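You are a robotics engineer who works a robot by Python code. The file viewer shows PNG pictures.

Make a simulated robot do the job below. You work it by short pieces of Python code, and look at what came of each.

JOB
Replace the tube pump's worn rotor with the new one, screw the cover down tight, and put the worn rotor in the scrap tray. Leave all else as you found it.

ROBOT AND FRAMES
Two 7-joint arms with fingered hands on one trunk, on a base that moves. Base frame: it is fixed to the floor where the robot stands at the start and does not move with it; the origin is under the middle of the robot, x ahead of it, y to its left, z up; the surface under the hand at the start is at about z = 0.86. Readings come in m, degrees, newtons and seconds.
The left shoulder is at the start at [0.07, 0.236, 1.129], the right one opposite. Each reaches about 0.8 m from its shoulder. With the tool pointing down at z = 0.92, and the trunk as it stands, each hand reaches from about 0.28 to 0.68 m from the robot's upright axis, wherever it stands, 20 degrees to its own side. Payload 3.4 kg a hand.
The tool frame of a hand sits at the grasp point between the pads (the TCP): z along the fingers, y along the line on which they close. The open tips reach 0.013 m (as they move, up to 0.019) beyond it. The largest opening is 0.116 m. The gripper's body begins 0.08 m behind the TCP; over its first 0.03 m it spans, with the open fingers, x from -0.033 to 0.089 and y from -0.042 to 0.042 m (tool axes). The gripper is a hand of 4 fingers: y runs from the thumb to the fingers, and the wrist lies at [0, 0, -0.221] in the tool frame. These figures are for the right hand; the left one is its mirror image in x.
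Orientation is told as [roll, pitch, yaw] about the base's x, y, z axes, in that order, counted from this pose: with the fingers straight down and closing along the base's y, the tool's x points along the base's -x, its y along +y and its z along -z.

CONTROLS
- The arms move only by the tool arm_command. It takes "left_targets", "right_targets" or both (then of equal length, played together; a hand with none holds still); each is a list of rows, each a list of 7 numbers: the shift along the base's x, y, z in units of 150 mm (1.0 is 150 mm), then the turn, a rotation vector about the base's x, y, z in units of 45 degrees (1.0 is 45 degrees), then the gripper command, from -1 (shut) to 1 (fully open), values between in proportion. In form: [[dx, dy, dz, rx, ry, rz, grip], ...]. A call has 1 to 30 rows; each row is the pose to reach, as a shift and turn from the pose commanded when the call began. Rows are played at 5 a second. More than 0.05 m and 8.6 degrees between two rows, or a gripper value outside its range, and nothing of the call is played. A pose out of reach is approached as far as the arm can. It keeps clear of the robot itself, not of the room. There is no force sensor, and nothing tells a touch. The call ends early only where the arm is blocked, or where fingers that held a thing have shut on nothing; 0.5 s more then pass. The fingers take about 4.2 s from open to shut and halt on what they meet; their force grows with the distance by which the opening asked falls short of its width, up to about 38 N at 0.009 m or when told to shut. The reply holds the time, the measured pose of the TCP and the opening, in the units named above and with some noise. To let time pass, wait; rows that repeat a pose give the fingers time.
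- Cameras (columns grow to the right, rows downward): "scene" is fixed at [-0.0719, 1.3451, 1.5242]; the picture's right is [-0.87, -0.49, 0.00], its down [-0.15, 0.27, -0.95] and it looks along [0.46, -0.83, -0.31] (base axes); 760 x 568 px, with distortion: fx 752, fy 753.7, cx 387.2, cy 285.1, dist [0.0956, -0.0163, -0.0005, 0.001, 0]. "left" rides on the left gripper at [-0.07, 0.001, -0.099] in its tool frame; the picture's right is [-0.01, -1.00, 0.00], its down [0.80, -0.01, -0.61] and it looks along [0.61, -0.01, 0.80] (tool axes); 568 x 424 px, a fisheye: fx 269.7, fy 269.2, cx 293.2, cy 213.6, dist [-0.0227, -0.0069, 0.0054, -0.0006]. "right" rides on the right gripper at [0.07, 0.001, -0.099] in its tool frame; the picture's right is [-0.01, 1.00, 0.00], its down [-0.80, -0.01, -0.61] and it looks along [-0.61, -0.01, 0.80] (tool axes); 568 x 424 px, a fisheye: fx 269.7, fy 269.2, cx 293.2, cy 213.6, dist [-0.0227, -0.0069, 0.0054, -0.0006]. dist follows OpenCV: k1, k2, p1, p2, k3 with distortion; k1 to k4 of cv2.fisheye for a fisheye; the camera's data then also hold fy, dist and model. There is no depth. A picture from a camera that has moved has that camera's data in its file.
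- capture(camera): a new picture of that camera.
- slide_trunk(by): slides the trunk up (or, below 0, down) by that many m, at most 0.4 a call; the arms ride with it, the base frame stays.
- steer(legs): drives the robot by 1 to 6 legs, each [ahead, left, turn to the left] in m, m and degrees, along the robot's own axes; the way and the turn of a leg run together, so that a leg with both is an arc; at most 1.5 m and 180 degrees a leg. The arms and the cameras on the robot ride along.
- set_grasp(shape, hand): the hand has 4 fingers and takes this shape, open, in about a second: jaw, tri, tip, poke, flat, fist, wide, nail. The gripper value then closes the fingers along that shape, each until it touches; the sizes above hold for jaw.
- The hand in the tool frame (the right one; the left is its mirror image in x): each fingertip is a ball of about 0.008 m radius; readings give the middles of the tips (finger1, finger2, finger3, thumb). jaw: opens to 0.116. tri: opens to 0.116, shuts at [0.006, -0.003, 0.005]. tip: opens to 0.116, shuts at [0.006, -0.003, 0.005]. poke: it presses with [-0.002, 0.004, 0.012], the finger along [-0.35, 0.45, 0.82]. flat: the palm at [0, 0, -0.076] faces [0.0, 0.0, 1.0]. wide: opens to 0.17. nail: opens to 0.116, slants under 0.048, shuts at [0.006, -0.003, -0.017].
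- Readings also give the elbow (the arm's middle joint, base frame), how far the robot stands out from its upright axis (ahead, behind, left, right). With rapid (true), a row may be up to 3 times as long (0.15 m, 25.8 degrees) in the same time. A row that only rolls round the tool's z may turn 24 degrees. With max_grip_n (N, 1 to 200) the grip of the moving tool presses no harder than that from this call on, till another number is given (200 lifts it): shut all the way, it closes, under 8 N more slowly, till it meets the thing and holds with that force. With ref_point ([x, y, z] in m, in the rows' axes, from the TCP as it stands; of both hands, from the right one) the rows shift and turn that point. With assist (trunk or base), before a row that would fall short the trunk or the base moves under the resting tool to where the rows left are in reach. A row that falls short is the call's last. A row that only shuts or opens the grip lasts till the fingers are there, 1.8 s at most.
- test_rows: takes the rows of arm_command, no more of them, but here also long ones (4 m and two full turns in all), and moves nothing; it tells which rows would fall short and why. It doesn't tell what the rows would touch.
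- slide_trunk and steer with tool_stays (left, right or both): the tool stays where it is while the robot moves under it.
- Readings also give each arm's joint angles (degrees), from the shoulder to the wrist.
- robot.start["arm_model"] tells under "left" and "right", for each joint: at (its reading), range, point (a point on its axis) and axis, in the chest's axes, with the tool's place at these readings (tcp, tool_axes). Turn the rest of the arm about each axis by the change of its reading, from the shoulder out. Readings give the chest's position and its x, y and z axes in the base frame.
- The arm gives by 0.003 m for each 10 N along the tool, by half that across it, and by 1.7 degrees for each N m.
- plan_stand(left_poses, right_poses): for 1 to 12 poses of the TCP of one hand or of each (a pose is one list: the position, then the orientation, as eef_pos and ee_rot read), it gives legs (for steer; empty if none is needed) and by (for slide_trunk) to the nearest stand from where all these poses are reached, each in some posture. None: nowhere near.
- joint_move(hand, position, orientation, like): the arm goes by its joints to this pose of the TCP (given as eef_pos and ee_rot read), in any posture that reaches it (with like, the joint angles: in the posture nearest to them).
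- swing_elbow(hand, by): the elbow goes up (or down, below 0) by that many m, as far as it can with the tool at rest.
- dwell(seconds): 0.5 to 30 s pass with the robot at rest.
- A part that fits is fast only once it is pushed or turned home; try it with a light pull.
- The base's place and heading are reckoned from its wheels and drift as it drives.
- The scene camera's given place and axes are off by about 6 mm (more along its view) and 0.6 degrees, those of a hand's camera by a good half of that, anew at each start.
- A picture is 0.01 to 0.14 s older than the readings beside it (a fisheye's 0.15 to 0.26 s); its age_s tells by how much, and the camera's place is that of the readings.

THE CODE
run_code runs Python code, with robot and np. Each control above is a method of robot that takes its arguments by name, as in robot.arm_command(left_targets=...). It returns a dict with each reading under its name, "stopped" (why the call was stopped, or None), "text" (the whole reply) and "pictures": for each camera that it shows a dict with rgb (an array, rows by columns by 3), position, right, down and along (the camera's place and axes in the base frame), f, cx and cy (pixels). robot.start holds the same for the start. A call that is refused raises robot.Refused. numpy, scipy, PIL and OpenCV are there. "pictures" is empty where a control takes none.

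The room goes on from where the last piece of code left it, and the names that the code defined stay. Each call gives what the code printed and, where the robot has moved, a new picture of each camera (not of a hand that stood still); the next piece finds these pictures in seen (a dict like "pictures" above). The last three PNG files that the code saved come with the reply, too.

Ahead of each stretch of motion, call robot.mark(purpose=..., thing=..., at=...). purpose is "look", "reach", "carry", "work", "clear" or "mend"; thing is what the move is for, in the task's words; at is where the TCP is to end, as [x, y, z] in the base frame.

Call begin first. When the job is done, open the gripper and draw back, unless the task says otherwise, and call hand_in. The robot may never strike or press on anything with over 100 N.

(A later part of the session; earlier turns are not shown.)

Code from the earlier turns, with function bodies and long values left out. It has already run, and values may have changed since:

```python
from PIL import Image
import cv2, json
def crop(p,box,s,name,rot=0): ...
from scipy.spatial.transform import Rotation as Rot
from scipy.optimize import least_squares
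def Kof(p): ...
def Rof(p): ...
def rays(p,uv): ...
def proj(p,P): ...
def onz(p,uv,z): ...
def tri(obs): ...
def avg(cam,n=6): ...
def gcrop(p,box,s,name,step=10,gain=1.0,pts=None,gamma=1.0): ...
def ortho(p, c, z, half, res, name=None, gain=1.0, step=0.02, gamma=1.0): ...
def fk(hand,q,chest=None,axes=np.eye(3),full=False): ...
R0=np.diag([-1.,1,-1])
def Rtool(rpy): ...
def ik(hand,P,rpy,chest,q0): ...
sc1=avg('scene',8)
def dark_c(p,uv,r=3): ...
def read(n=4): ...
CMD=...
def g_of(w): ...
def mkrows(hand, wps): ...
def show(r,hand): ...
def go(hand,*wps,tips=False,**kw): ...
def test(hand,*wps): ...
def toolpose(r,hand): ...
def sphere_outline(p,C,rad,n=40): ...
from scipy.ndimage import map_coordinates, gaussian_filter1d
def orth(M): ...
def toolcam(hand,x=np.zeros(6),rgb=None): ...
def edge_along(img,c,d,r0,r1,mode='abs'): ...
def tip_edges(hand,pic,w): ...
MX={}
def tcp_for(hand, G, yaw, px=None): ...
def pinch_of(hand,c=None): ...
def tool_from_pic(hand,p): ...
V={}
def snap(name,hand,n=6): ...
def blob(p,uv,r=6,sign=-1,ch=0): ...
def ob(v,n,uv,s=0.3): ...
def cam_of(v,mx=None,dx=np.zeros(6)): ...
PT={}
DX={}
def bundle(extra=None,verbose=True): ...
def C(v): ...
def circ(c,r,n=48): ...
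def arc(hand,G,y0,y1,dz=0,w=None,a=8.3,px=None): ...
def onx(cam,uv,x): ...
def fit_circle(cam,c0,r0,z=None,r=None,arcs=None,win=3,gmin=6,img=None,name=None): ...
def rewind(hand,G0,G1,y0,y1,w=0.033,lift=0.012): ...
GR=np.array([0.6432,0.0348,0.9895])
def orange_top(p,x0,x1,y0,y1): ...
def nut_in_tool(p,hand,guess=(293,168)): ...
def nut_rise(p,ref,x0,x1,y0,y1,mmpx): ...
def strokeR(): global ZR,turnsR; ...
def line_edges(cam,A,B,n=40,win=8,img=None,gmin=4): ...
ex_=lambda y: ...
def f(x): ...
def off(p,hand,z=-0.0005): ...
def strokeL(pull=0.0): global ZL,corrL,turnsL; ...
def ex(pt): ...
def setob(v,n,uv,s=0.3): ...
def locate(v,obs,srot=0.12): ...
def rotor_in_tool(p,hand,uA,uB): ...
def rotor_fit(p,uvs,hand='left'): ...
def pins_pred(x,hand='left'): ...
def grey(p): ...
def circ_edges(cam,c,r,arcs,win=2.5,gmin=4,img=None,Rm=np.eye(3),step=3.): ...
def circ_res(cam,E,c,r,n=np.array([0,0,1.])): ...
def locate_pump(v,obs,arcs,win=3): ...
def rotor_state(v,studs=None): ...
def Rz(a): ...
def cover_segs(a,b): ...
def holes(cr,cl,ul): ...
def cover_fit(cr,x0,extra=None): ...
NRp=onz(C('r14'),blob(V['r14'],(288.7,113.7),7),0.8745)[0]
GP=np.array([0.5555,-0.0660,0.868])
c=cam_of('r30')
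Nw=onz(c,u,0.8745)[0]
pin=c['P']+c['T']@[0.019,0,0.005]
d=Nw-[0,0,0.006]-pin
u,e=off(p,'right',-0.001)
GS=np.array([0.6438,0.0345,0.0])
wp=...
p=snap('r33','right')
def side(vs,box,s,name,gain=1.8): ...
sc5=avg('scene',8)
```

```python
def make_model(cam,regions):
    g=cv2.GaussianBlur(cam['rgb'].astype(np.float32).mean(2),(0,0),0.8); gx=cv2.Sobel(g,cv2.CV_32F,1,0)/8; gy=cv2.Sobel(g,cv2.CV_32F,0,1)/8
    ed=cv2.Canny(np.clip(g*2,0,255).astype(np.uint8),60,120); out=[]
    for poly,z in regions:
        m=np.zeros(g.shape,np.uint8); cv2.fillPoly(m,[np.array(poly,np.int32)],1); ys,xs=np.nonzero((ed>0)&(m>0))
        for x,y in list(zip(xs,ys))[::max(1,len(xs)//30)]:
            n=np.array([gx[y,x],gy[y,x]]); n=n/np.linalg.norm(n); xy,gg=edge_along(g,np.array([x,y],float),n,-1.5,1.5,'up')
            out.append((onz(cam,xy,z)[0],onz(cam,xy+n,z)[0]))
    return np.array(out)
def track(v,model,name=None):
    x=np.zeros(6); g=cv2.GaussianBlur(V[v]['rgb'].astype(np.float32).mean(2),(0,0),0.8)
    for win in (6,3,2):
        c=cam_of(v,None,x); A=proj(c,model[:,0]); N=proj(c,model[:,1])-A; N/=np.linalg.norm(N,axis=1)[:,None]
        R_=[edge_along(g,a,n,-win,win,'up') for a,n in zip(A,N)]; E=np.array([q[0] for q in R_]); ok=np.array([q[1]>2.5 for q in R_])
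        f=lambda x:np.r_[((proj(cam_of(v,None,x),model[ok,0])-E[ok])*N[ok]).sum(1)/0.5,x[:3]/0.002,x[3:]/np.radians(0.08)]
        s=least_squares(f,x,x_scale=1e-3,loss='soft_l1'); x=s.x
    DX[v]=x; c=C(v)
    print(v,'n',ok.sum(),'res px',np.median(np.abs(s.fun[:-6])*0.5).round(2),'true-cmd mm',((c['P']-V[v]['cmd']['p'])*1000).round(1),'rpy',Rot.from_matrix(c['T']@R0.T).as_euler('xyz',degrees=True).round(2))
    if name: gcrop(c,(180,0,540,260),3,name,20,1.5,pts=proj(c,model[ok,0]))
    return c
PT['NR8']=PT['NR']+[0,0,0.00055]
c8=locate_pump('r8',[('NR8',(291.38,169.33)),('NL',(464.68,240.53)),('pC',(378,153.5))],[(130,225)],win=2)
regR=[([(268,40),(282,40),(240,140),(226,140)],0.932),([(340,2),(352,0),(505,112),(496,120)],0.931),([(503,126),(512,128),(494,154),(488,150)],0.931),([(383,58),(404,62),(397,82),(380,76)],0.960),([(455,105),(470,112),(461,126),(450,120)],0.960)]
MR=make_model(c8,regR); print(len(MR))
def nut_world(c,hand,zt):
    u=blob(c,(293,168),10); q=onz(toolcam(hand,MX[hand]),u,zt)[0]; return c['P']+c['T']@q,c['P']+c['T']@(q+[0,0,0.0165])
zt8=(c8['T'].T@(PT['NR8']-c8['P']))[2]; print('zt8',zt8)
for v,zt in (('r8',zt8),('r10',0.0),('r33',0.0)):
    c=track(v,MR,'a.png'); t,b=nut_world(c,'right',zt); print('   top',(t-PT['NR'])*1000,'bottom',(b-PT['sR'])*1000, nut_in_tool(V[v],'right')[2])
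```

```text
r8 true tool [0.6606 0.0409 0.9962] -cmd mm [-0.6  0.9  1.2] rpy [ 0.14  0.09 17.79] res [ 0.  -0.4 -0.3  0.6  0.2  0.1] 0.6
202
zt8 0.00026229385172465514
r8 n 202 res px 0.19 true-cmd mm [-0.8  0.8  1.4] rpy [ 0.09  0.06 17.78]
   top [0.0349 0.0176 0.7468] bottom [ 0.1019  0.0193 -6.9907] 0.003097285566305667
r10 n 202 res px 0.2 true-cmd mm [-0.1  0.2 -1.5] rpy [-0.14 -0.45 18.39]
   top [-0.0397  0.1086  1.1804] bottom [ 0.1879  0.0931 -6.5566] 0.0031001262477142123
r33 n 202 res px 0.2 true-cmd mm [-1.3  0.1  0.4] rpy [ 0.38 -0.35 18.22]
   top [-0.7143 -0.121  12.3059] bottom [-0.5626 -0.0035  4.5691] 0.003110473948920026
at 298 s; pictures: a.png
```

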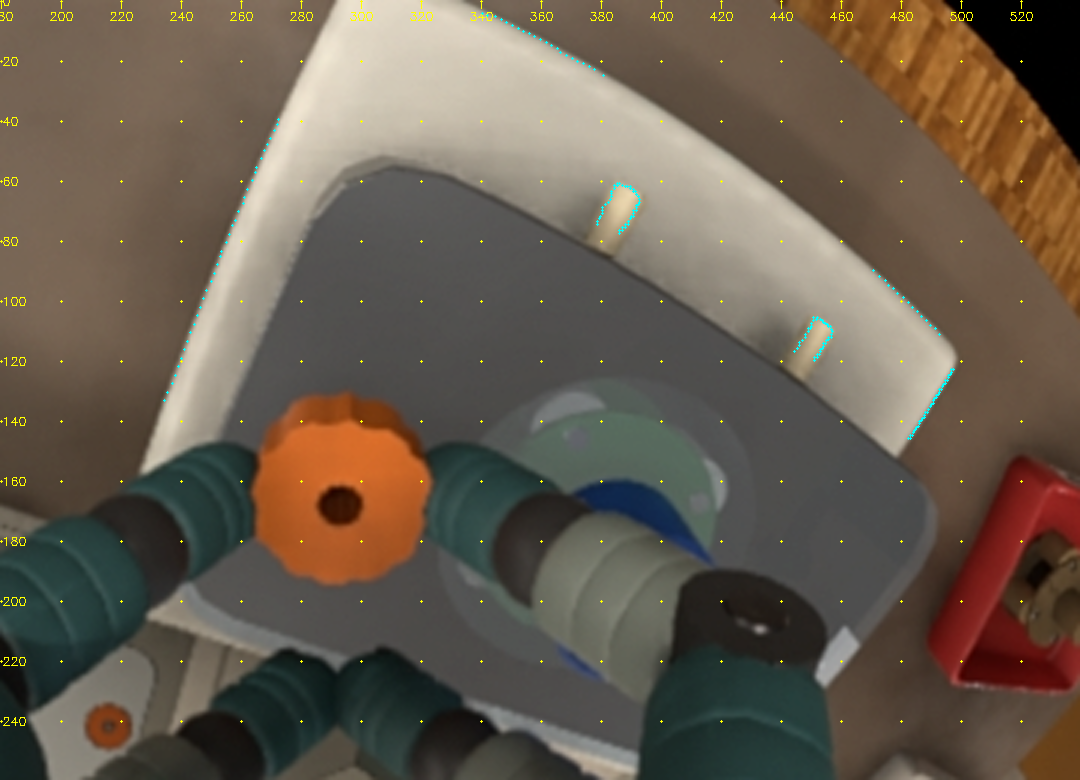

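```python
r=go('right',dict(d=[0.0006,0,-0.002]),dict(d=[0,0,-0.002]),dict(d=[0,0,-0.002]),dict(d=[0,0,-0.0015]),dict(d=[0,0,-0.0008]),tips=True); p=snap('r34','right')
c=track('r34',MR,'a.png'); t,b=nut_world(c,'right',0.0); print('   top',(t-PT['NR'])*1000)
side(['r33','r34'],(252,122,332,202),6,'b.png',1.6)
sc5=avg('scene',8); gcrop(sc5,(370,275,430,325),12,'c.png',gain=1.6); print('rise',nut_rise(sc5,sc1,403,405,290,304,2.22))
```

```text
t 299.8 stop None | pos [0.6622, 0.0392, 1.001] err mm [-0.3 -1.2  1.8] rot [0.1, -0.1, 18.0] w 0.0169 q [102.9, 36.8, -108.7, 111.0, 95.7, -76.0, -36.3]
   >> right joints allow a turn about the tool's z of: [210.0, -130.0]
   tips [[0.0192, 0.0175, 0.004], [-0.0193, 0.0063, 0.0014], [-0.0184, -0.0071, 0.0009], [0.0189, -0.0172, 0.0044]]
r34 tool [0.6622 0.0398 1.0025] err mm [-0.3 -0.6  3.3] rpy [ 0.15 -0.27 17.87]
r34 n 202 res px 0.19 true-cmd mm [-0.5  0.2  1.1] rpy [ 0.24 -0.38 18.23]
   top [ 0.7476 -0.1695  4.7528]
rise 4.88
at 300 s; pictures: scene, right, a.png, b.png, c.png
```

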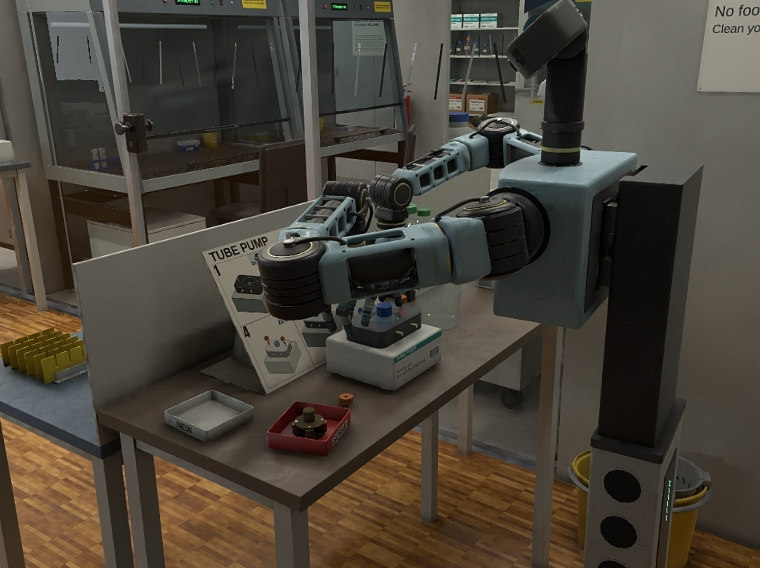

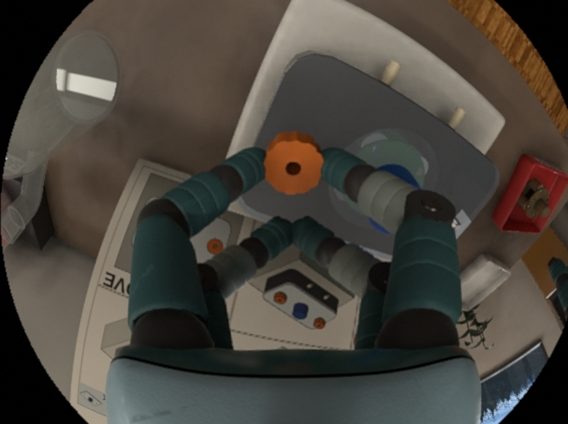

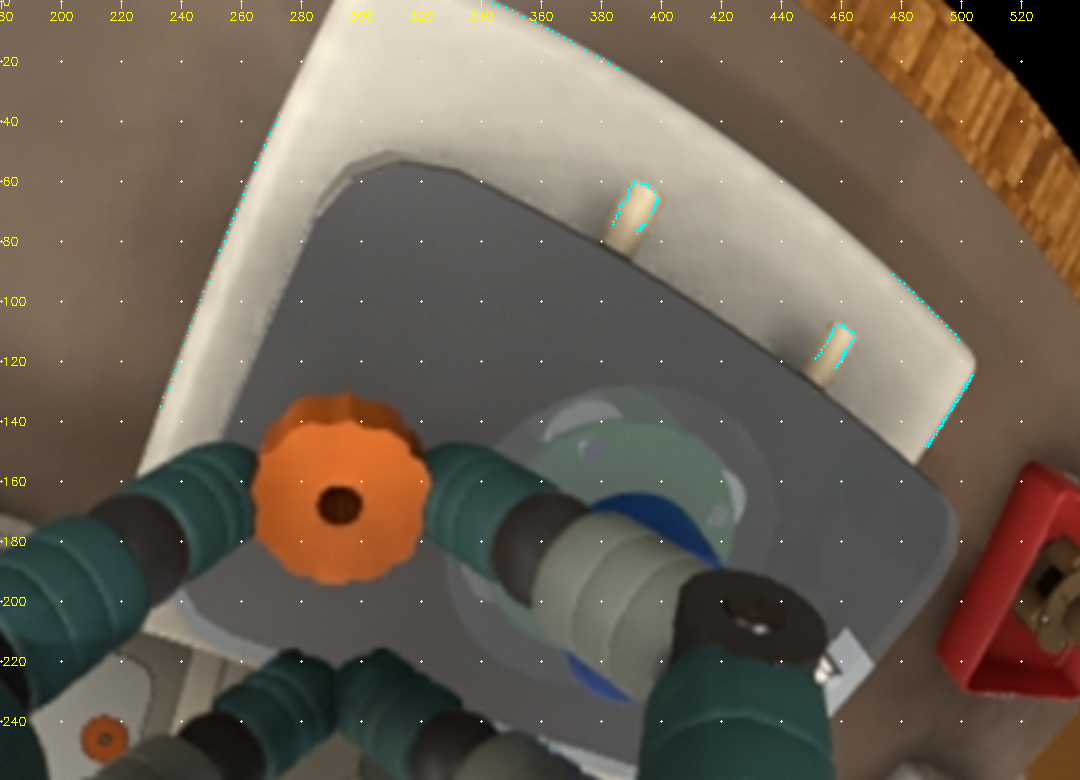

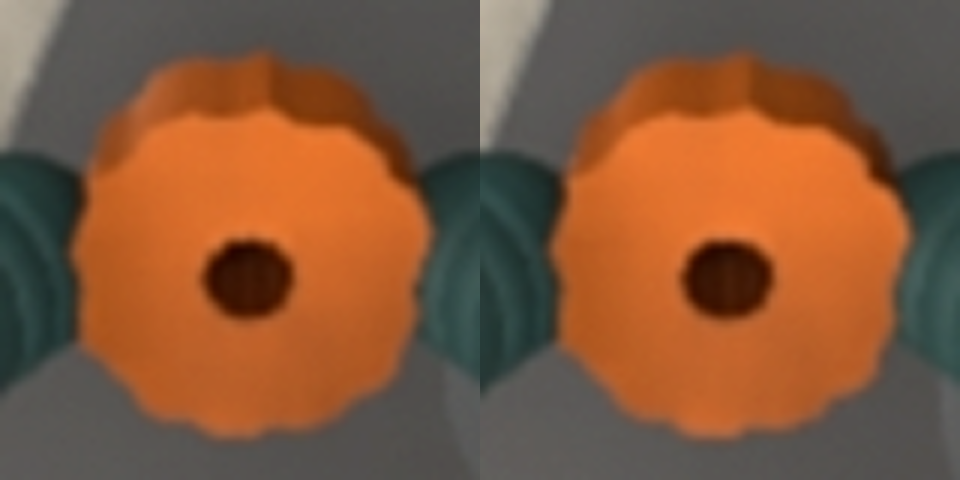

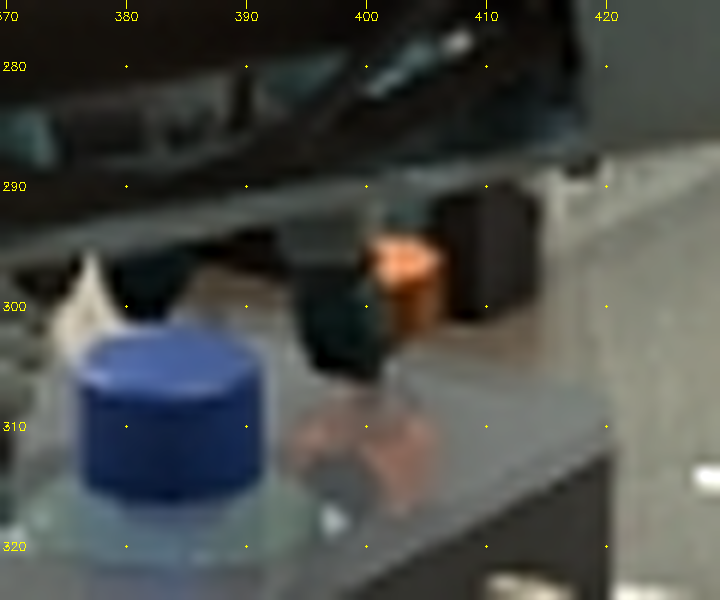

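```python
G=pinch_of('right')+[-0.0006,0.0001,-0.0016]; print(G)
robot.mark(purpose="work",thing="screw the right thumb nut down",at=list(map(float,tcp_for('right',GR,-184))))
r=go('right',dict(p=tcp_for('right',G,18)),*arc('right',G,18,-32,-0.0005,a=7),tips=True); p=snap('r35','right'); print(off(p,'right'))
side(['r34','r35'],(252,122,332,202),6,'b.png',1.6)
sc5=avg('scene',8); gcrop(sc5,(370,275,430,325),12,'c.png',gain=1.6); print('rise',nut_rise(sc5,sc1,403,405,290,304,2.22),nut_rise(sc5,sc1,399,402,290,304,2.22))
```

```text
[0.6438 0.0346 0.9926]
t 302.3 stop None | pos [0.6582, 0.0251, 0.9987] err mm [-1.7  0.6  1.6] rot [-0.1, -0.1, -32.3] w 0.0175 q [104.8, 39.3, -111.2, 112.9, 96.0, -75.0, 12.8]
   >> right joints allow a turn about the tool's z of: [160.0, -180.0]
   tips [[0.0192, 0.0175, 0.004], [-0.0193, 0.0063, 0.0014], [-0.0184, -0.0071, 0.0009], [0.0186, -0.0165, 0.0036]]
r35 tool [0.6594 0.0237 0.998 ] err mm [-0.5 -0.8  0.9] rpy [ -0.07  -0.11 -32.13]
(array([293.067 , 170.7287]), array([-0.7955,  0.3637]))
rise 3.08 3.71
at 302 s; pictures: scene, right, b.png, c.png
```

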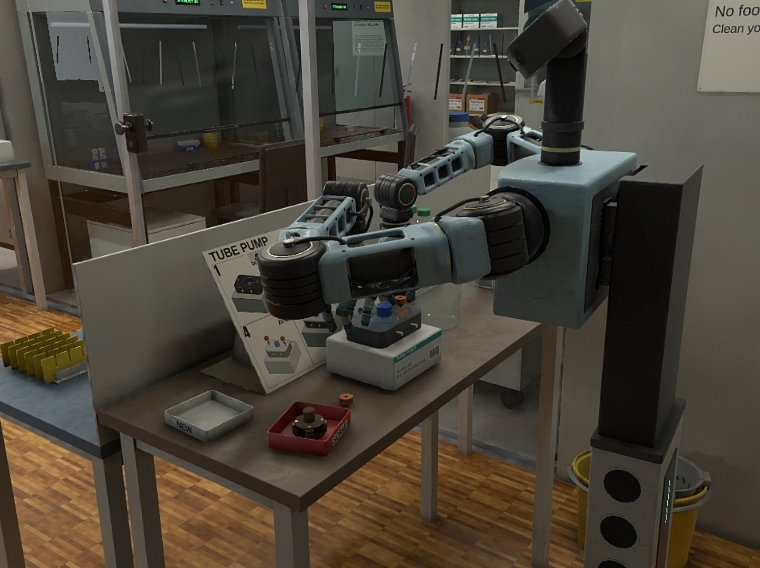

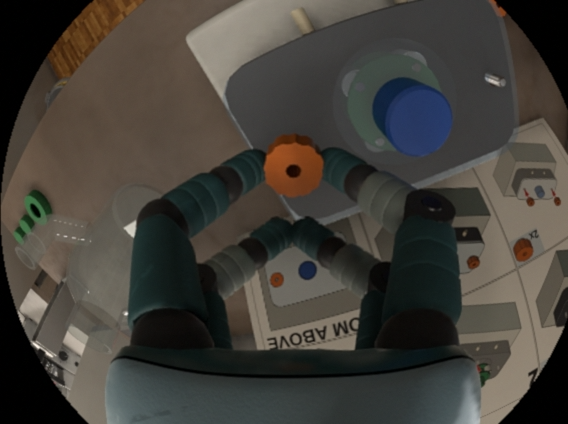

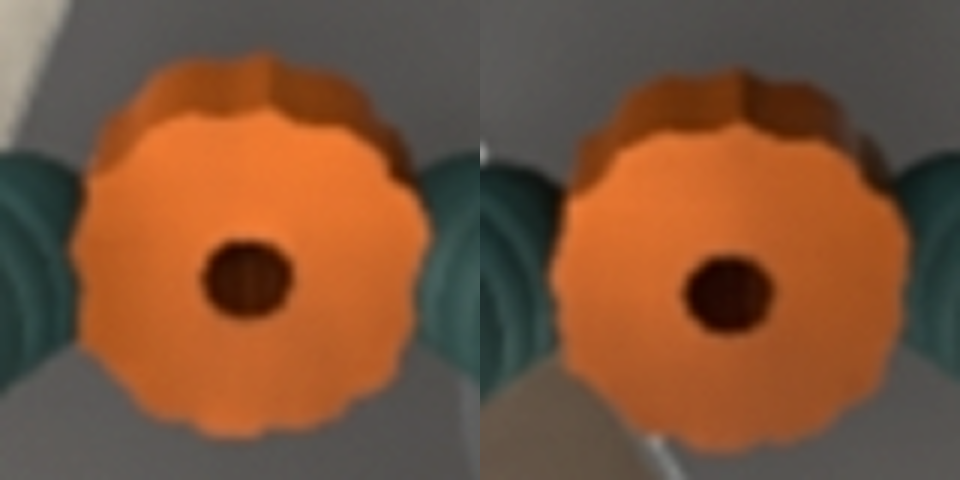

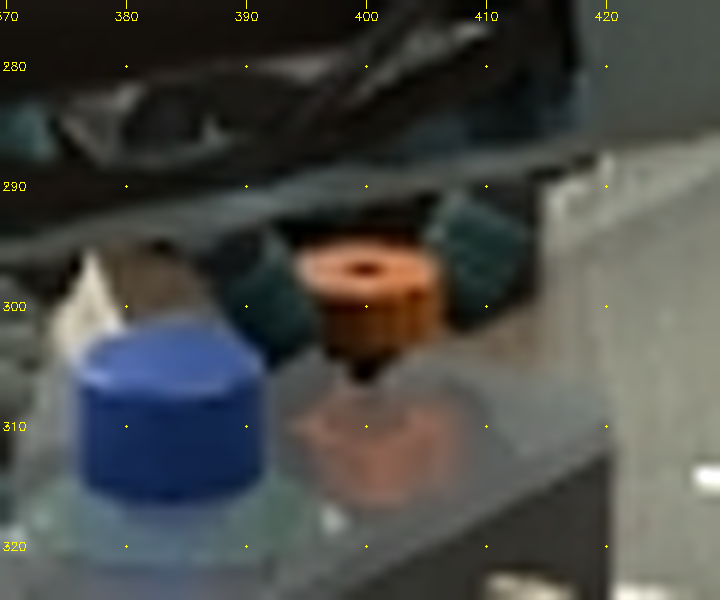

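```python
G=pinch_of('right')+[-0.0002,0,0]
r=go('right',*arc('right',G,-32,-184,-0.0002),dict(d=[0,0,0.0035]),dict(d=[0,0,0.0005]),tips=True); p=snap('r36','right'); print(off(p,'right')); turnsR=202
side(['r35','r36'],(252,122,332,202),6,'b.png',1.6)
sc5=avg('scene',8); gcrop(sc5,(370,275,430,325),12,'c.png',gain=1.6); print('rise',nut_rise(sc5,sc1,396,399,290,304,2.22))
gcrop(p,(60,70,380,290),4,'a.png',20,1.5)
```

```text
t 306.7 stop None | pos [0.6231, 0.0371, 0.9998] err mm [-1.5  1.2 -1.1] rot [-0.1, -0.6, 176.2] w 0.0169 q [110.0, 38.1, -115.5, 119.8, 98.0, -71.3, 170.6]
   >> right joints allow a turn about the tool's z of: [0.0, -340.0]
   tips [[0.0192, 0.0175, 0.004], [-0.0193, 0.0063, 0.0014], [-0.0184, -0.0071, 0.0009], [0.0186, -0.0165, 0.0036]]
r36 tool [0.6241 0.0365 0.9995] err mm [-0.6  0.5 -1.4] rpy [ -0.05  -0.63 176.07]
(array([293.9687, 167.197 ]), array([0.8781, 0.7461]))
rise 3.38
at 307 s; pictures: scene, right, b.png, c.png, a.png
```

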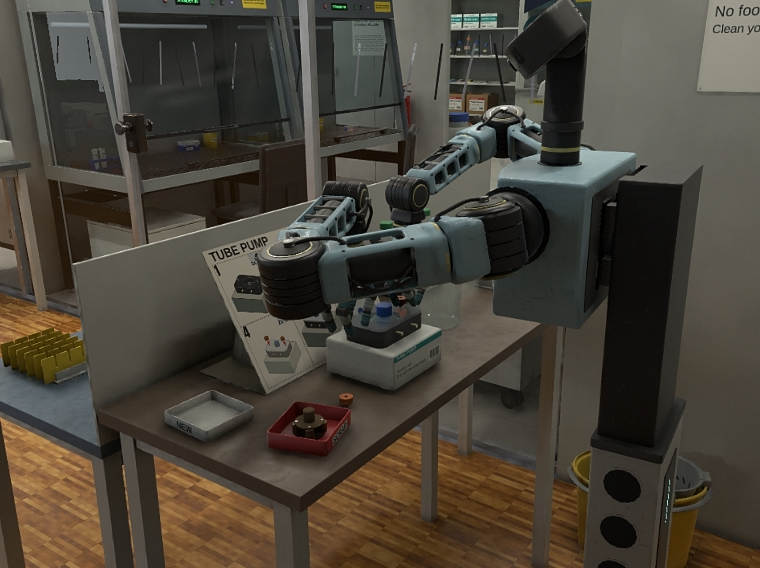

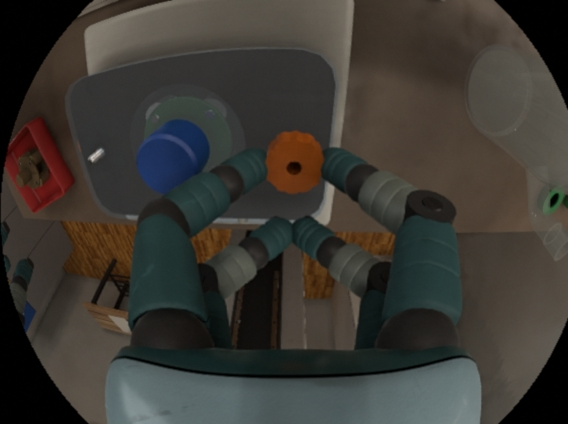

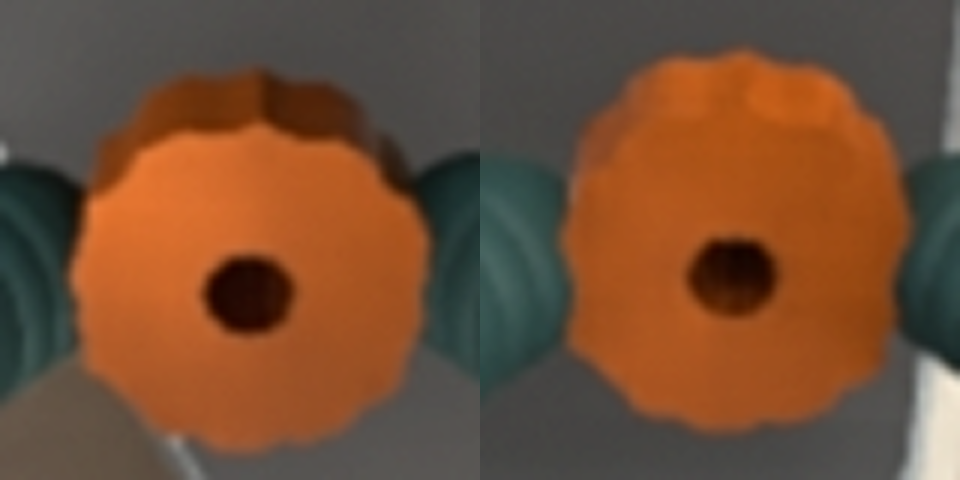

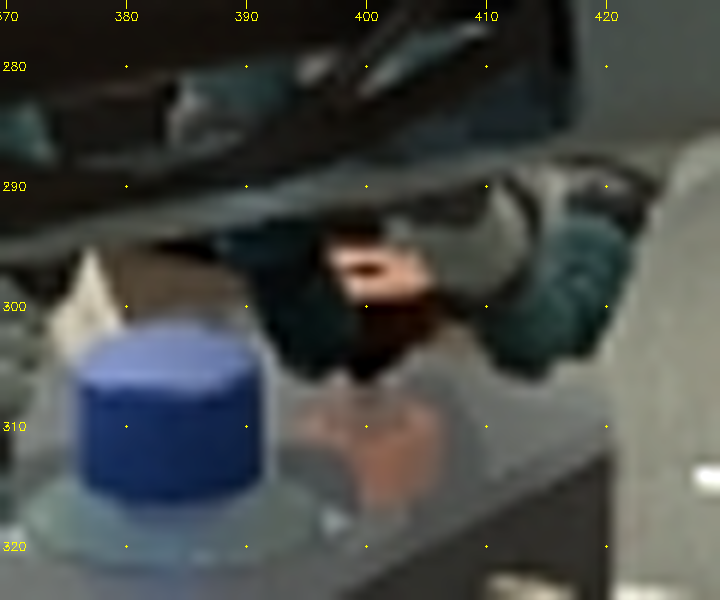

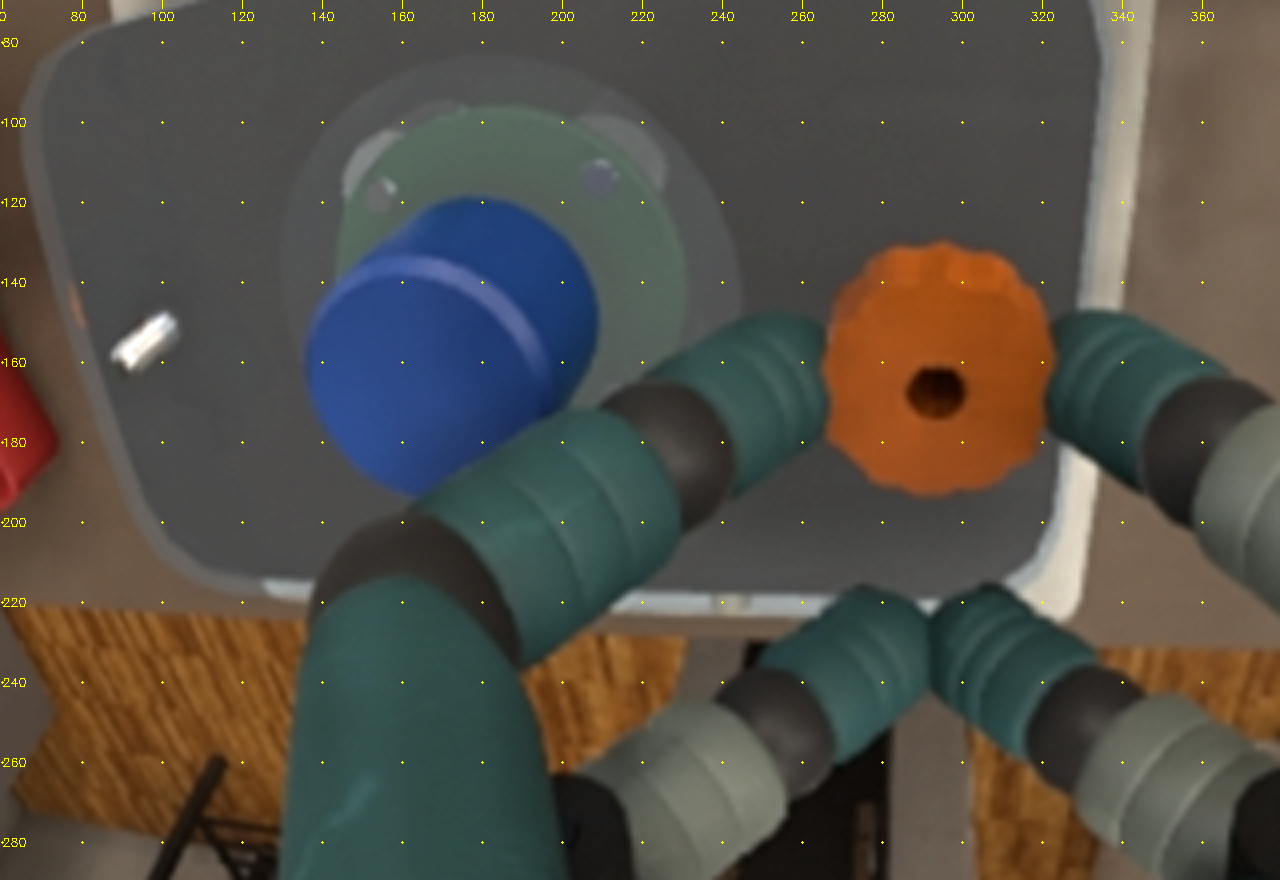

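```python
def flute(p,hand,zt=-0.0005):
    tc=toolcam(hand,MX[hand]); c=onz(tc,blob(p,(293,168),10),zt)[0]; a=p['rgb'].astype(float); img=(a[...,0]-a[...,2])
    far=180 if hand=='right' else 0; th=np.radians(far+np.arange(-45,45,1.5)); rr=[]
    for t in th:
        rs=np.arange(0.0105,0.0155,0.00005); uv=proj(tc,c+np.outer(rs,[np.cos(t),np.sin(t),0])); v=map_coordinates(img,[uv[:,1],uv[:,0]],order=1); v=np.clip((v-v[-10:].mean())/(v[:10].mean()-v[-10:].mean()),0,1); rr.append(0.0105+v.sum()*0.00005)
    rr=np.array(rr); d=th-np.radians(far); A=np.c_[np.cos(12*d),np.sin(12*d),np.ones_like(d),d,d*d]; k=np.linalg.lstsq(A,rr,rcond=None)[0]
    return round(np.degrees(np.arctan2(k[1],k[0]))/12,1),round(np.hypot(k[0],k[1])*1000,2)
print([flute(V[v],'right') for v in ('r5','r6','r7','r8','r9','r10','r31','r32','r33','r34','r35','r36')]); print([flute(V[v],'left') for v in ('l5','l6')])
corrR=np.array([0.001,0,0.]); ZR=0.0034
def tightR(y1=-184,w=0.015):
    global ZR,turnsR,corrR
    G1=GR+[0.0003,0,ZR-0.0003]
    r=go('right',*rewind('right',pinch_of('right'),G1+corrR,CMD['right']['rpy'][2],18,lift=0.011))
    if r['stopped']: return None
    q=avg('right',3); u,e=off(q,'right'); s_=avg('scene',6); print('  offset',e,'flute',flute(q,'right'),'rise',nut_rise(s_,sc1,403,405,290,304,2.22))
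    dw=Rtool([0,0,18])@np.r_[e/1000,0]; Gc=G1+corrR+0.6*dw; corrR=corrR+0.4*dw
    if abs(e[0])>3.2: print('OFF CENTRE'); return None
    dz=-(18-y1)/360*0.001
    r=go('right',dict(p=tcp_for('right',Gc,18),w=w,n=1),dict(w=w),*arc('right',G1,18,y1,dz)); ZR+=dz; turnsR+=18-y1
    p=snap('tmp','right',4); print(turnsR,off(p,'right')[1],'flute',flute(p,'right'))
    return None if r['stopped'] else p
for k in range(3):
    p=tightR()
    if p is None: break
```

```text
[(np.float64(14.4), np.float64(0.26)), (np.float64(-7.3), np.float64(0.24)), (np.float64(-6.0), np.float64(0.26)), (np.float64(-5.0), np.float64(0.25)), (np.float64(3.7), np.float64(0.25)), (np.float64(1.4), np.float64(0.22)), (np.float64(3.9), np.float64(0.25)), (np.float64(5.1), np.float64(0.23)), (np.float64(5.6), np.float64(0.23)), (np.float64(5.9), np.float64(0.22)), (np.float64(3.6), np.float64(0.22)), (np.float64(3.9), np.float64(0.21))]
[(np.float64(-15.0), np.float64(0.28)), (np.float64(12.5), np.float64(0.29))]
t 313.1 stop None | pos [0.6606, 0.0414, 0.9985] err mm [-2.   0.7  0.9] rot [0.1, -0.1, 18.0] w 0.0338 q [102.4, 36.6, -108.5, 110.7, 95.4, -76.0, -36.2]
   >> right joints allow a turn about the tool's z of: [210.0, -130.0]
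  offset [ 1.3185 -0.7683] flute (np.float64(-5.4), np.float64(0.23)) rise 2.98
t 320.0 stop None | pos [0.6233, 0.037, 0.998] err mm [-1.2  0.9  1. ] rot [0.1, -0.4, 175.7] w 0.0194 q [108.7, 38.3, -114.6, 119.8, 96.9, -72.1, 171.4]
   >> right joints allow a turn about the tool's z of: [0.0, -340.0]
tmp tool [0.623  0.0366 0.9989] err mm [-1.5  0.4  1.9] rpy [  0.16  -0.49 175.76]
404 [0.7333 0.4918] flute (np.float64(-11.8), np.float64(0.22))
t 326.4 stop None | pos [0.6595, 0.0421, 0.9986] err mm [-2.7  1.9  1.6] rot [0.1, 0.1, 17.9] w 0.0332 q [101.4, 37.0, -107.3, 111.0, 94.9, -77.0, -35.7]
   >> right joints allow a turn about the tool's z of: [210.0, -130.0]
  offset [-0.4547 -0.5146] flute (np.float64(11.5), np.float64(0.24)) rise 2.45
t 332.8 stop None | pos [0.6216, 0.0357, 0.9966] err mm [-2.9 -0.4  0.1] rot [0.1, 0.1, 176.1] w 0.0182 q [106.7, 39.2, -112.8, 120.1, 95.2, -73.3, 171.4]
   >> right joints allow a turn about the tool's z of: [0.0, -340.0]
tmp tool [0.6251 0.0366 0.9964] err mm [ 0.5  0.4 -0. ] rpy [  0.09  -0.03 176.14]
606 [ 0.1207 -0.129 ] flute (np.float64(-14.5), np.float64(0.28))
t 339.3 stop None | pos [0.6605, 0.0402, 0.9975] err mm [-1.9  0.1  1. ] rot [0.1, 0.0, 18.3] w 0.034 q [100.0, 37.4, -106.1, 111.0, 93.9, -77.7, -36.2]
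   >> right joints allow a turn about the tool's z of: [210.0, -130.0]
  offset [-0.1142 -0.0567] flute (np.float64(3.3), np.float64(0.27)) rise 2.1
t 346.1 stop None | pos [0.6236, 0.0368, 0.9963] err mm [-0.9  0.7  0.4] rot [0.2, 0.0, 176.0] w 0.0183 q [105.3, 39.3, -111.2, 119.9, 94.6, -74.5, 171.7]
   >> right joints allow a turn about the tool's z of: [0.0, -340.0]
tmp tool [0.6235 0.0373 0.9973] err mm [-1.   1.2  1.4] rpy [  0.24  -0.24 175.93]
808 [0.3371 0.6918] flute (np.float64(0.8), np.float64(0.31))
at 346 s; pictures: scene, right
```

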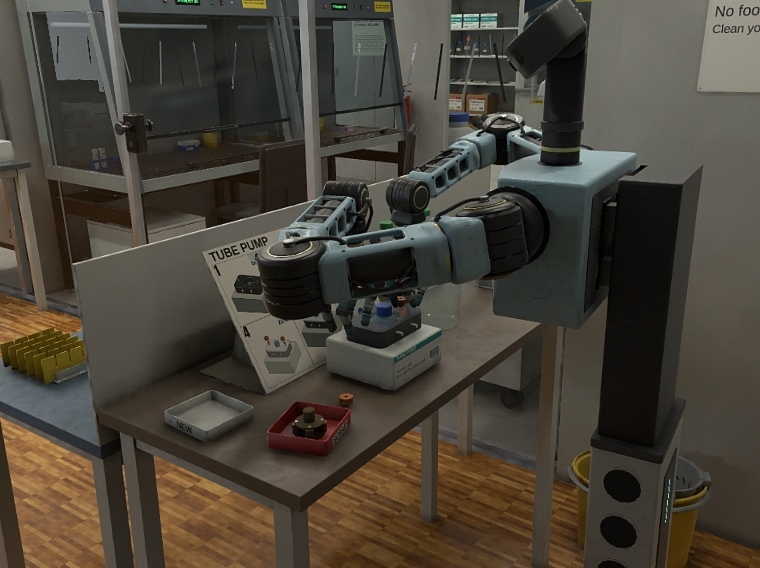

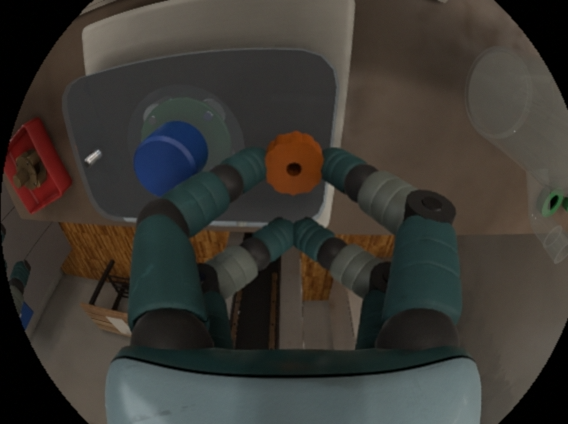

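```python
for y1 in (-184,-184,-140):
    p=tightR(y1)
    if p is None: break
V['r37']=V['tmp']
sc5=avg('scene',8); gcrop(sc5,(370,275,430,325),12,'c.png',gain=1.6)
```

```text
t 352.5 stop None | pos [0.66, 0.0405, 0.9952] err mm [-2.5  0.4 -0.7] rot [0.0, 0.0, 18.1] w 0.0341 q [99.8, 37.3, -106.2, 111.1, 93.6, -77.6, -35.9]
   >> right joints allow a turn about the tool's z of: [210.0, -130.0]
  offset [-1.587  -0.5177] flute (np.float64(-5.5), np.float64(0.25)) rise 1.78
t 359.4 stop None | pos [0.6217, 0.0372, 0.9958] err mm [-2.8  1.1  0.4] rot [0.2, -0.2, 176.0] w 0.0165 q [103.5, 39.9, -109.5, 120.0, 93.8, -75.8, 171.8]
   >> right joints allow a turn about the tool's z of: [0.0, -340.0]
tmp tool [0.6226 0.0373 0.996 ] err mm [-2.   1.1  0.6] rpy [  0.19  -0.4  175.87]
1010 [0.7455 0.3997] flute (np.float64(-2.6), np.float64(0.25))
t 366.0 stop None | pos [0.6606, 0.042, 0.9964] err mm [-2.5  1.9  1. ] rot [-0.2, 0.2, 18.0] w 0.0328 q [99.0, 37.1, -105.0, 110.6, 93.4, -78.7, -35.8]
   >> right joints allow a turn about the tool's z of: [210.0, -130.0]
  offset [ 0.7049 -0.851 ] flute (np.float64(-13.4), np.float64(0.29)) rise 0.56
t 372.6 stop None | pos [0.6229, 0.036, 0.9946] err mm [-1.6 -0.1 -0.2] rot [-0.1, 0.0, 175.7] w 0.0174 q [102.3, 40.4, -108.2, 120.0, 93.0, -76.5, 172.0]
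   >> right joints allow a turn about the tool's z of: [0.0, -340.0]
tmp tool [0.6246 0.0373 0.9957] err mm [0.  1.2 0.9] rpy [ -0.02  -0.06 175.8 ]
1212 [0.8497 0.7803] flute (np.float64(13.3), np.float64(0.27))
t 379.2 stop None | pos [0.6614, 0.0397, 0.9966] err mm [-1.6  0.   1.8] rot [0.0, -0.1, 18.0] w 0.0333 q [98.6, 37.6, -104.8, 110.9, 92.8, -78.6, -35.9]
   >> right joints allow a turn about the tool's z of: [210.0, -130.0]
  offset [-0.2373 -0.1106] flute (np.float64(4.7), np.float64(0.29)) rise 0.46
t 384.8 stop None | pos [0.628, 0.0226, 0.9936] err mm [-0.9  0.  -0.8] rot [0.0, 0.0, -140.0] w 0.0185 q [100.8, 43.3, -107.2, 120.2, 91.8, -77.6, 125.5]
   >> right joints allow a turn about the tool's z of: [40.0, -290.0]
tmp tool [0.6275 0.0232 0.995 ] err mm [-1.4  0.7  0.7] rpy [   0.02   -0.09 -140.01]
1370 [-0.0958  0.5376] flute (np.float64(9.5), np.float64(0.27))
at 385 s; pictures: scene, right, c.png
```

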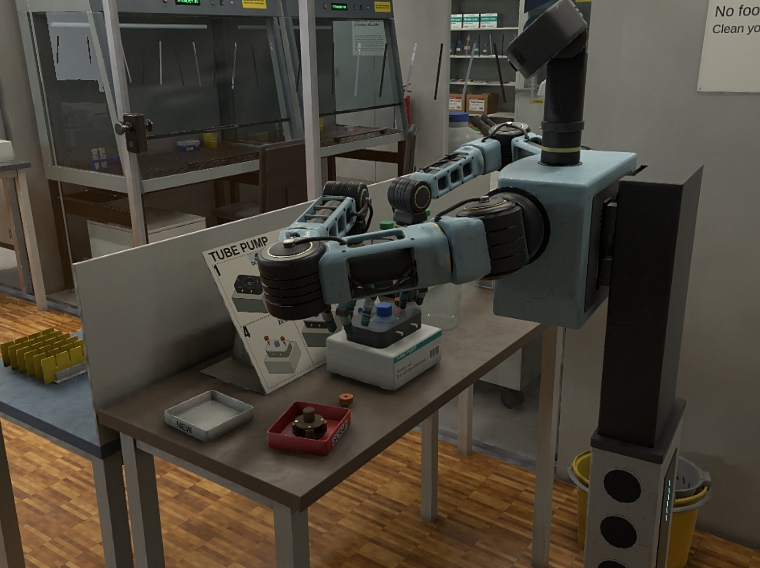

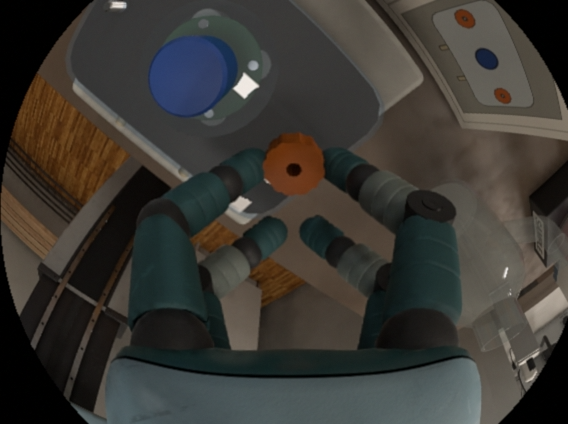

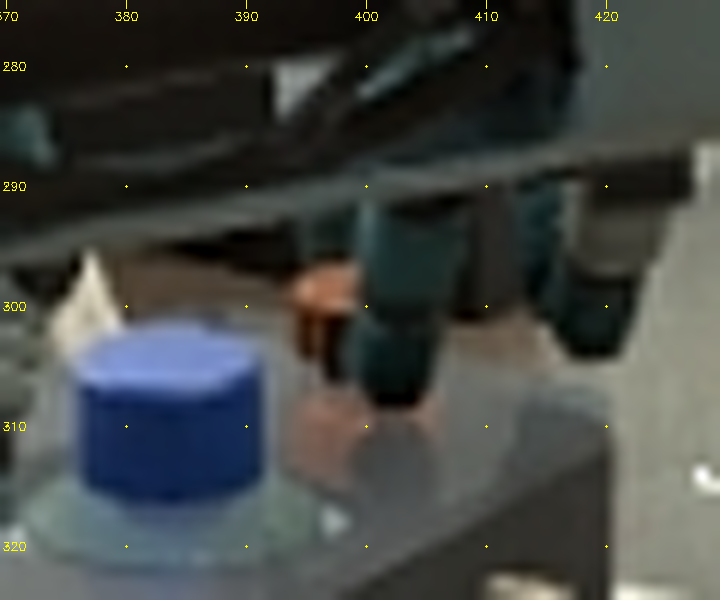

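```python
def wrap(a): return (a+15)%30-15
def step(hand,G,dy,w=0.008):
    y0=CMD[hand]['rpy'][2]; r=go(hand,*arc(hand,G,y0,y0+dy,0,w=w,a=6),tips=True); p=snap('tmp',hand,4); f=flute(p,hand); print('   yaw',y0+dy,off(p,hand)[1],'flute',f,'world phase',round(wrap(y0+dy-f[0]),1)); return f[0]
f0=flute(V['r37'],'right')[0]; G=pinch_of('right')
print('world phase at start, when tight:',wrap(-184-14.4),' after first grip',wrap(-184+7.3))
for k in range(2):
    f=step('right',G,-22); turnsR+=22; sl=wrap(f-f0+8)-8; f0=f; print('   slip',sl)
    if sl<-9: break
side(['r37','tmp'],(232,112,352,252),5,'b.png',1.8)
```

```text
world phase at start, when tight: 11.599999999999994  after first grip 3.3000000000000114
t 386.4 stop None | pos [0.6223, 0.0294, 0.9929] err mm [-3.1  0.5 -1.5] rot [0.2, 0.0, -162.0] w 0.0177 q [101.4, 42.0, -107.7, 120.8, 92.0, -77.2, 149.2]
   >> right joints allow a turn about the tool's z of: [20.0, -320.0]
   tips [[0.0195, 0.0166, 0.0041], [-0.0191, 0.005, 0.0004], [-0.0193, -0.0049, -0.0001], [0.0181, -0.0162, 0.0034]]
tmp tool [0.6238 0.0309 0.9941] err mm [-1.7  2.  -0.2] rpy [   0.2    -0.09 -162.15]
   yaw -162.0 [0.0798 0.8731] flute (np.float64(12.9), np.float64(0.3)) world phase 5.1
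   slip 3.3999999999999986
t 387.7 stop None | pos [0.6231, 0.0364, 0.9934] err mm [-1.4  0.3 -1. ] rot [-0.1, -0.2, 176.2] w 0.0177 q [101.5, 40.5, -107.8, 120.1, 92.5, -76.8, 171.6]
   >> right joints allow a turn about the tool's z of: [0.0, -340.0]
   tips [[0.0195, 0.0166, 0.0041], [-0.0191, 0.005, 0.0004], [-0.0193, -0.0049, -0.0001], [0.0181, -0.0162, 0.0034]]
tmp tool [0.6245 0.0376 0.995 ] err mm [-0.   1.5  0.6] rpy [  0.18  -0.24 176.14]
   yaw -184.0 [0.1953 0.8198] flute (np.float64(13.9), np.float64(0.25)) world phase 12.1
   slip 1.0
at 388 s; pictures: scene, right, b.png
```

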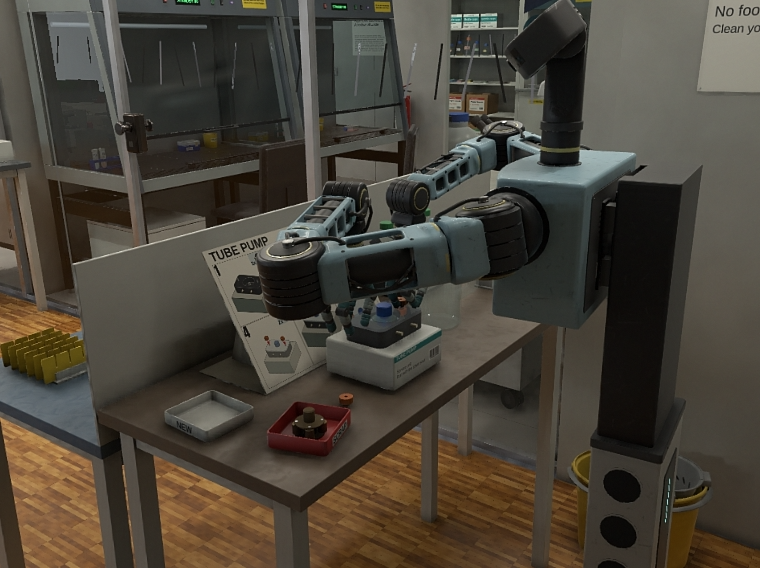

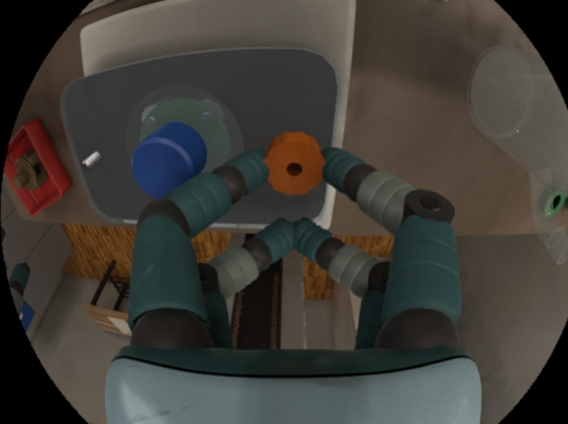

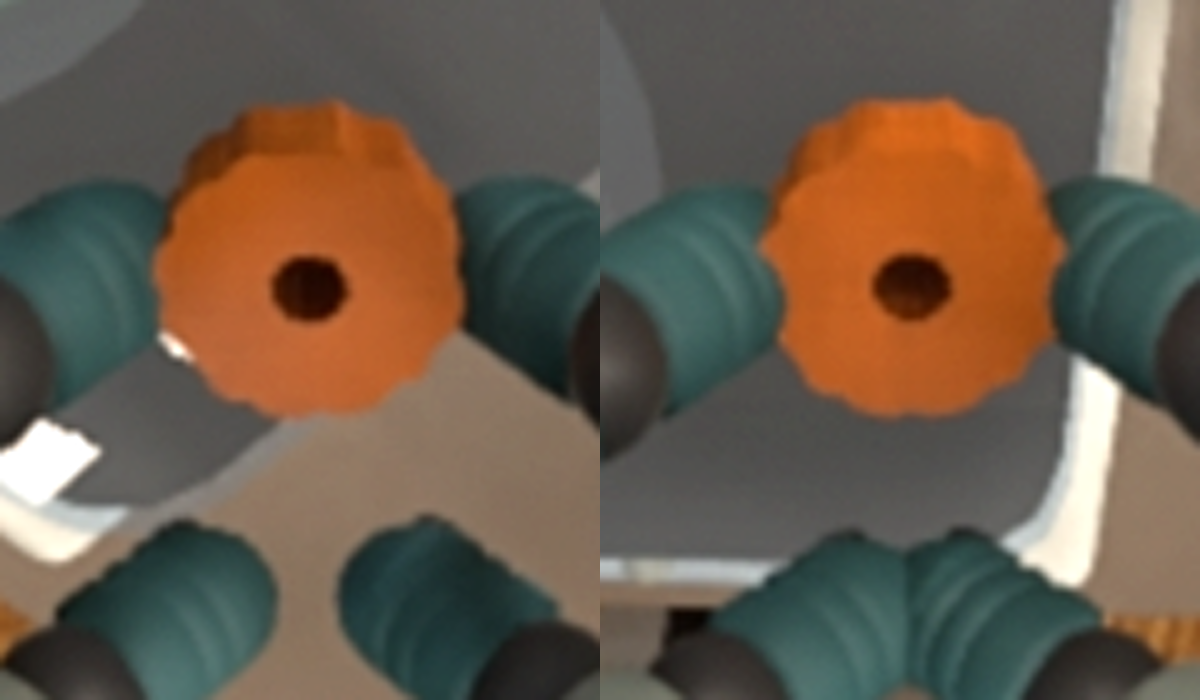

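```python
G1=GR+[0.0005,0.0003,-0.0003]
r=go('right',*rewind('right',pinch_of('right'),G1+[0.001,0,0],-184,-40,lift=0.011)); q=snap('r38','right',4); u,e=off(q,'right'); f=flute(q,'right'); print(e,f,'world',wrap(-40-f[0]))
sc5=avg('scene',8); gcrop(sc5,(370,275,430,325),12,'c.png',gain=1.6); print('rise',nut_rise(sc5,sc1,398,402,290,304,2.22))
if abs(e[0])<2.5:
    dw=Rtool([0,0,-40])@np.r_[e/1000,0]
    r=go('right',dict(d=dw*0.6,w=0.008),dict(w=0.008),*arc('right',G1,-40,-46,0,a=6)); q=snap('r39','right',4); f0=flute(q,'right')[0]; print('gripped',f0,'world',wrap(-46-f0)); turnsR+=6
    for k in range(6):
        f=step('right',G1,-18); turnsR+=18; sl=wrap(f-f0+8)-8; f0=f; print('   slip',sl,turnsR)
        if sl<-5: break
side(['r38','r39','tmp'],(232,112,352,252),4,'b.png',1.8)
```

```text
t 392.8 stop None | pos [0.6581, 0.0245, 0.9949] err mm [-1.2  1.6  0.7] rot [0.0, 0.1, -39.8] w 0.0342 q [99.4, 40.9, -105.8, 113.0, 92.9, -78.3, 20.6]
   >> right joints allow a turn about the tool's z of: [150.0, -190.0]
r38 tool [0.658  0.0238 0.9949] err mm [-1.3  0.9  0.7] rpy [ -0.1    0.02 -39.8 ]
[-1.2088 -0.9544] (np.float64(6.5), np.float64(0.33)) world 13.5
rise -0.04
t 395.0 stop None | pos [0.6561, 0.0209, 0.9947] err mm [-0.8 -0.5  0.5] rot [0.1, 0.1, -46.1] w 0.0203 q [99.3, 41.6, -105.7, 114.1, 92.3, -78.4, 27.3]
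   >> right joints allow a turn about the tool's z of: [140.0, -190.0]
r39 tool [0.6556 0.0216 0.9948] err mm [-1.3  0.1  0.6] rpy [  0.14  -0.07 -46.07]
gripped 5.7 world 8.299999999999997
t 396.3 stop None | pos [0.6505, 0.0182, 0.9951] err mm [-1.5  0.2  0.9] rot [-0.1, -0.4, -63.9] w 0.0202 q [99.2, 42.3, -105.5, 115.4, 91.8, -79.1, 45.9]
   >> right joints allow a turn about the tool's z of: [140.0, -210.0]
   tips [[0.0189, 0.0166, 0.0044], [-0.0191, 0.0041, -0.0013], [-0.0193, -0.0047, -0.0008], [0.0185, -0.016, 0.0032]]
tmp tool [0.6504 0.0177 0.9948] err mm [-1.7 -0.3  0.6] rpy [ -0.02  -0.51 -63.95]
   yaw -64.0 [-1.1613 -0.011 ] flute (np.float64(6.1), np.float64(0.23)) world phase -10.1
   slip 0.3999999999999986 1438
t 397.5 stop None | pos [0.645, 0.0169, 0.9932] err mm [-1.3  0.6 -1. ] rot [0.2, -0.1, -82.2] w 0.0203 q [99.9, 43.2, -106.3, 116.9, 91.8, -78.3, 64.6]
   >> right joints allow a turn about the tool's z of: [120.0, -230.0]
   tips [[0.0189, 0.0166, 0.0044], [-0.0191, 0.0041, -0.0013], [-0.0193, -0.0047, -0.0008], [0.0185, -0.016, 0.0032]]
tmp tool [0.6457 0.0154 0.9935] err mm [-0.6 -0.9 -0.7] rpy [  0.11  -0.25 -82.31]
   yaw -82.0 [-1.0793  0.1131] flute (np.float64(7.4), np.float64(0.31)) world phase 0.6
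   slip 1.3000000000000007 1456
t 398.6 stop None | pos [0.6396, 0.0175, 0.994] err mm [-0.8  1.1 -0.2] rot [0.2, -0.3, -100.1] w 0.0202 q [99.6, 43.6, -106.0, 118.3, 91.3, -78.8, 83.7]
   >> right joints allow a turn about the tool's z of: [90.0, -250.0]
   tips [[0.0189, 0.0166, 0.0044], [-0.0191, 0.0041, -0.0013], [-0.0193, -0.0047, -0.0008], [0.0185, -0.016, 0.0032]]
tmp tool [0.6387 0.0169 0.9952] err mm [-1.7  0.5  1. ] rpy [   0.23   -0.43 -100.15]
   yaw -100.0 [-1.2059  0.3638] flute (np.float64(6.4), np.float64(0.2)) world phase 13.6
   slip -1.0 1474
t 400.0 stop None | pos [0.6338, 0.0185, 0.9927] err mm [-1.   0.2 -1.5] rot [0.0, -0.4, -118.0] w 0.0196 q [100.3, 43.4, -106.8, 119.0, 91.8, -78.2, 102.2]
   >> right joints allow a turn about the tool's z of: [70.0, -270.0]
   tips [[0.0189, 0.0166, 0.0044], [-0.0191, 0.0041, -0.0013], [-0.0193, -0.0047, -0.0008], [0.0177, -0.0167, 0.0029]]
tmp tool [0.6339 0.0178 0.9942] err mm [-0.9 -0.5 -0. ] rpy [   0.03   -0.4  -118.01]
   yaw -118.0 [-0.9704 -0.0307] flute (np.float64(5.8), np.float64(0.24)) world phase -3.8
   slip -0.6000000000000014 1492
t 401.2 stop None | pos [0.628, 0.0211, 0.9943] err mm [-2.  -0.8  0.1] rot [0.0, -0.4, -135.9] w 0.0195 q [99.9, 43.1, -106.2, 119.8, 91.5, -78.6, 121.3]
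   >> right joints allow a turn about the tool's z of: [50.0, -290.0]
   tips [[0.0189, 0.0166, 0.0044], [-0.0191, 0.0041, -0.0013], [-0.0193, -0.0047, -0.0008], [0.018, -0.0161, 0.0034]]
tmp tool [0.6291 0.0212 0.9941] err mm [-0.9 -0.7 -0.1] rpy [   0.14   -0.56 -135.86]
   yaw -136.0 [-0.9815  0.0696] flute (np.float64(2.0), np.float64(0.23)) world phase 12.0
   slip -3.8000000000000007 1510
t 402.4 stop None | pos [0.6264, 0.0271, 0.9944] err mm [-0.2  0.3  0.2] rot [-0.1, -0.2, -153.8] w 0.0195 q [100.9, 42.3, -107.0, 120.2, 92.2, -77.8, 140.2]
   >> right joints allow a turn about the tool's z of: [30.0, -310.0]
   tips [[0.0189, 0.0166, 0.0044], [-0.0191, 0.0041, -0.0013], [-0.0193, -0.0047, -0.0008], [0.018, -0.0161, 0.0034]]
tmp tool [0.6273 0.0284 0.9942] err mm [ 0.7  1.6 -0. ] rpy [  -0.13   -0.24 -153.81]
   yaw -154.0 [-0.9168  0.3346] flute (np.float64(-0.3), np.float64(0.25)) world phase -3.7
   slip -2.3000000000000007 1528
at 402 s; pictures: scene, right, c.png, b.png
```

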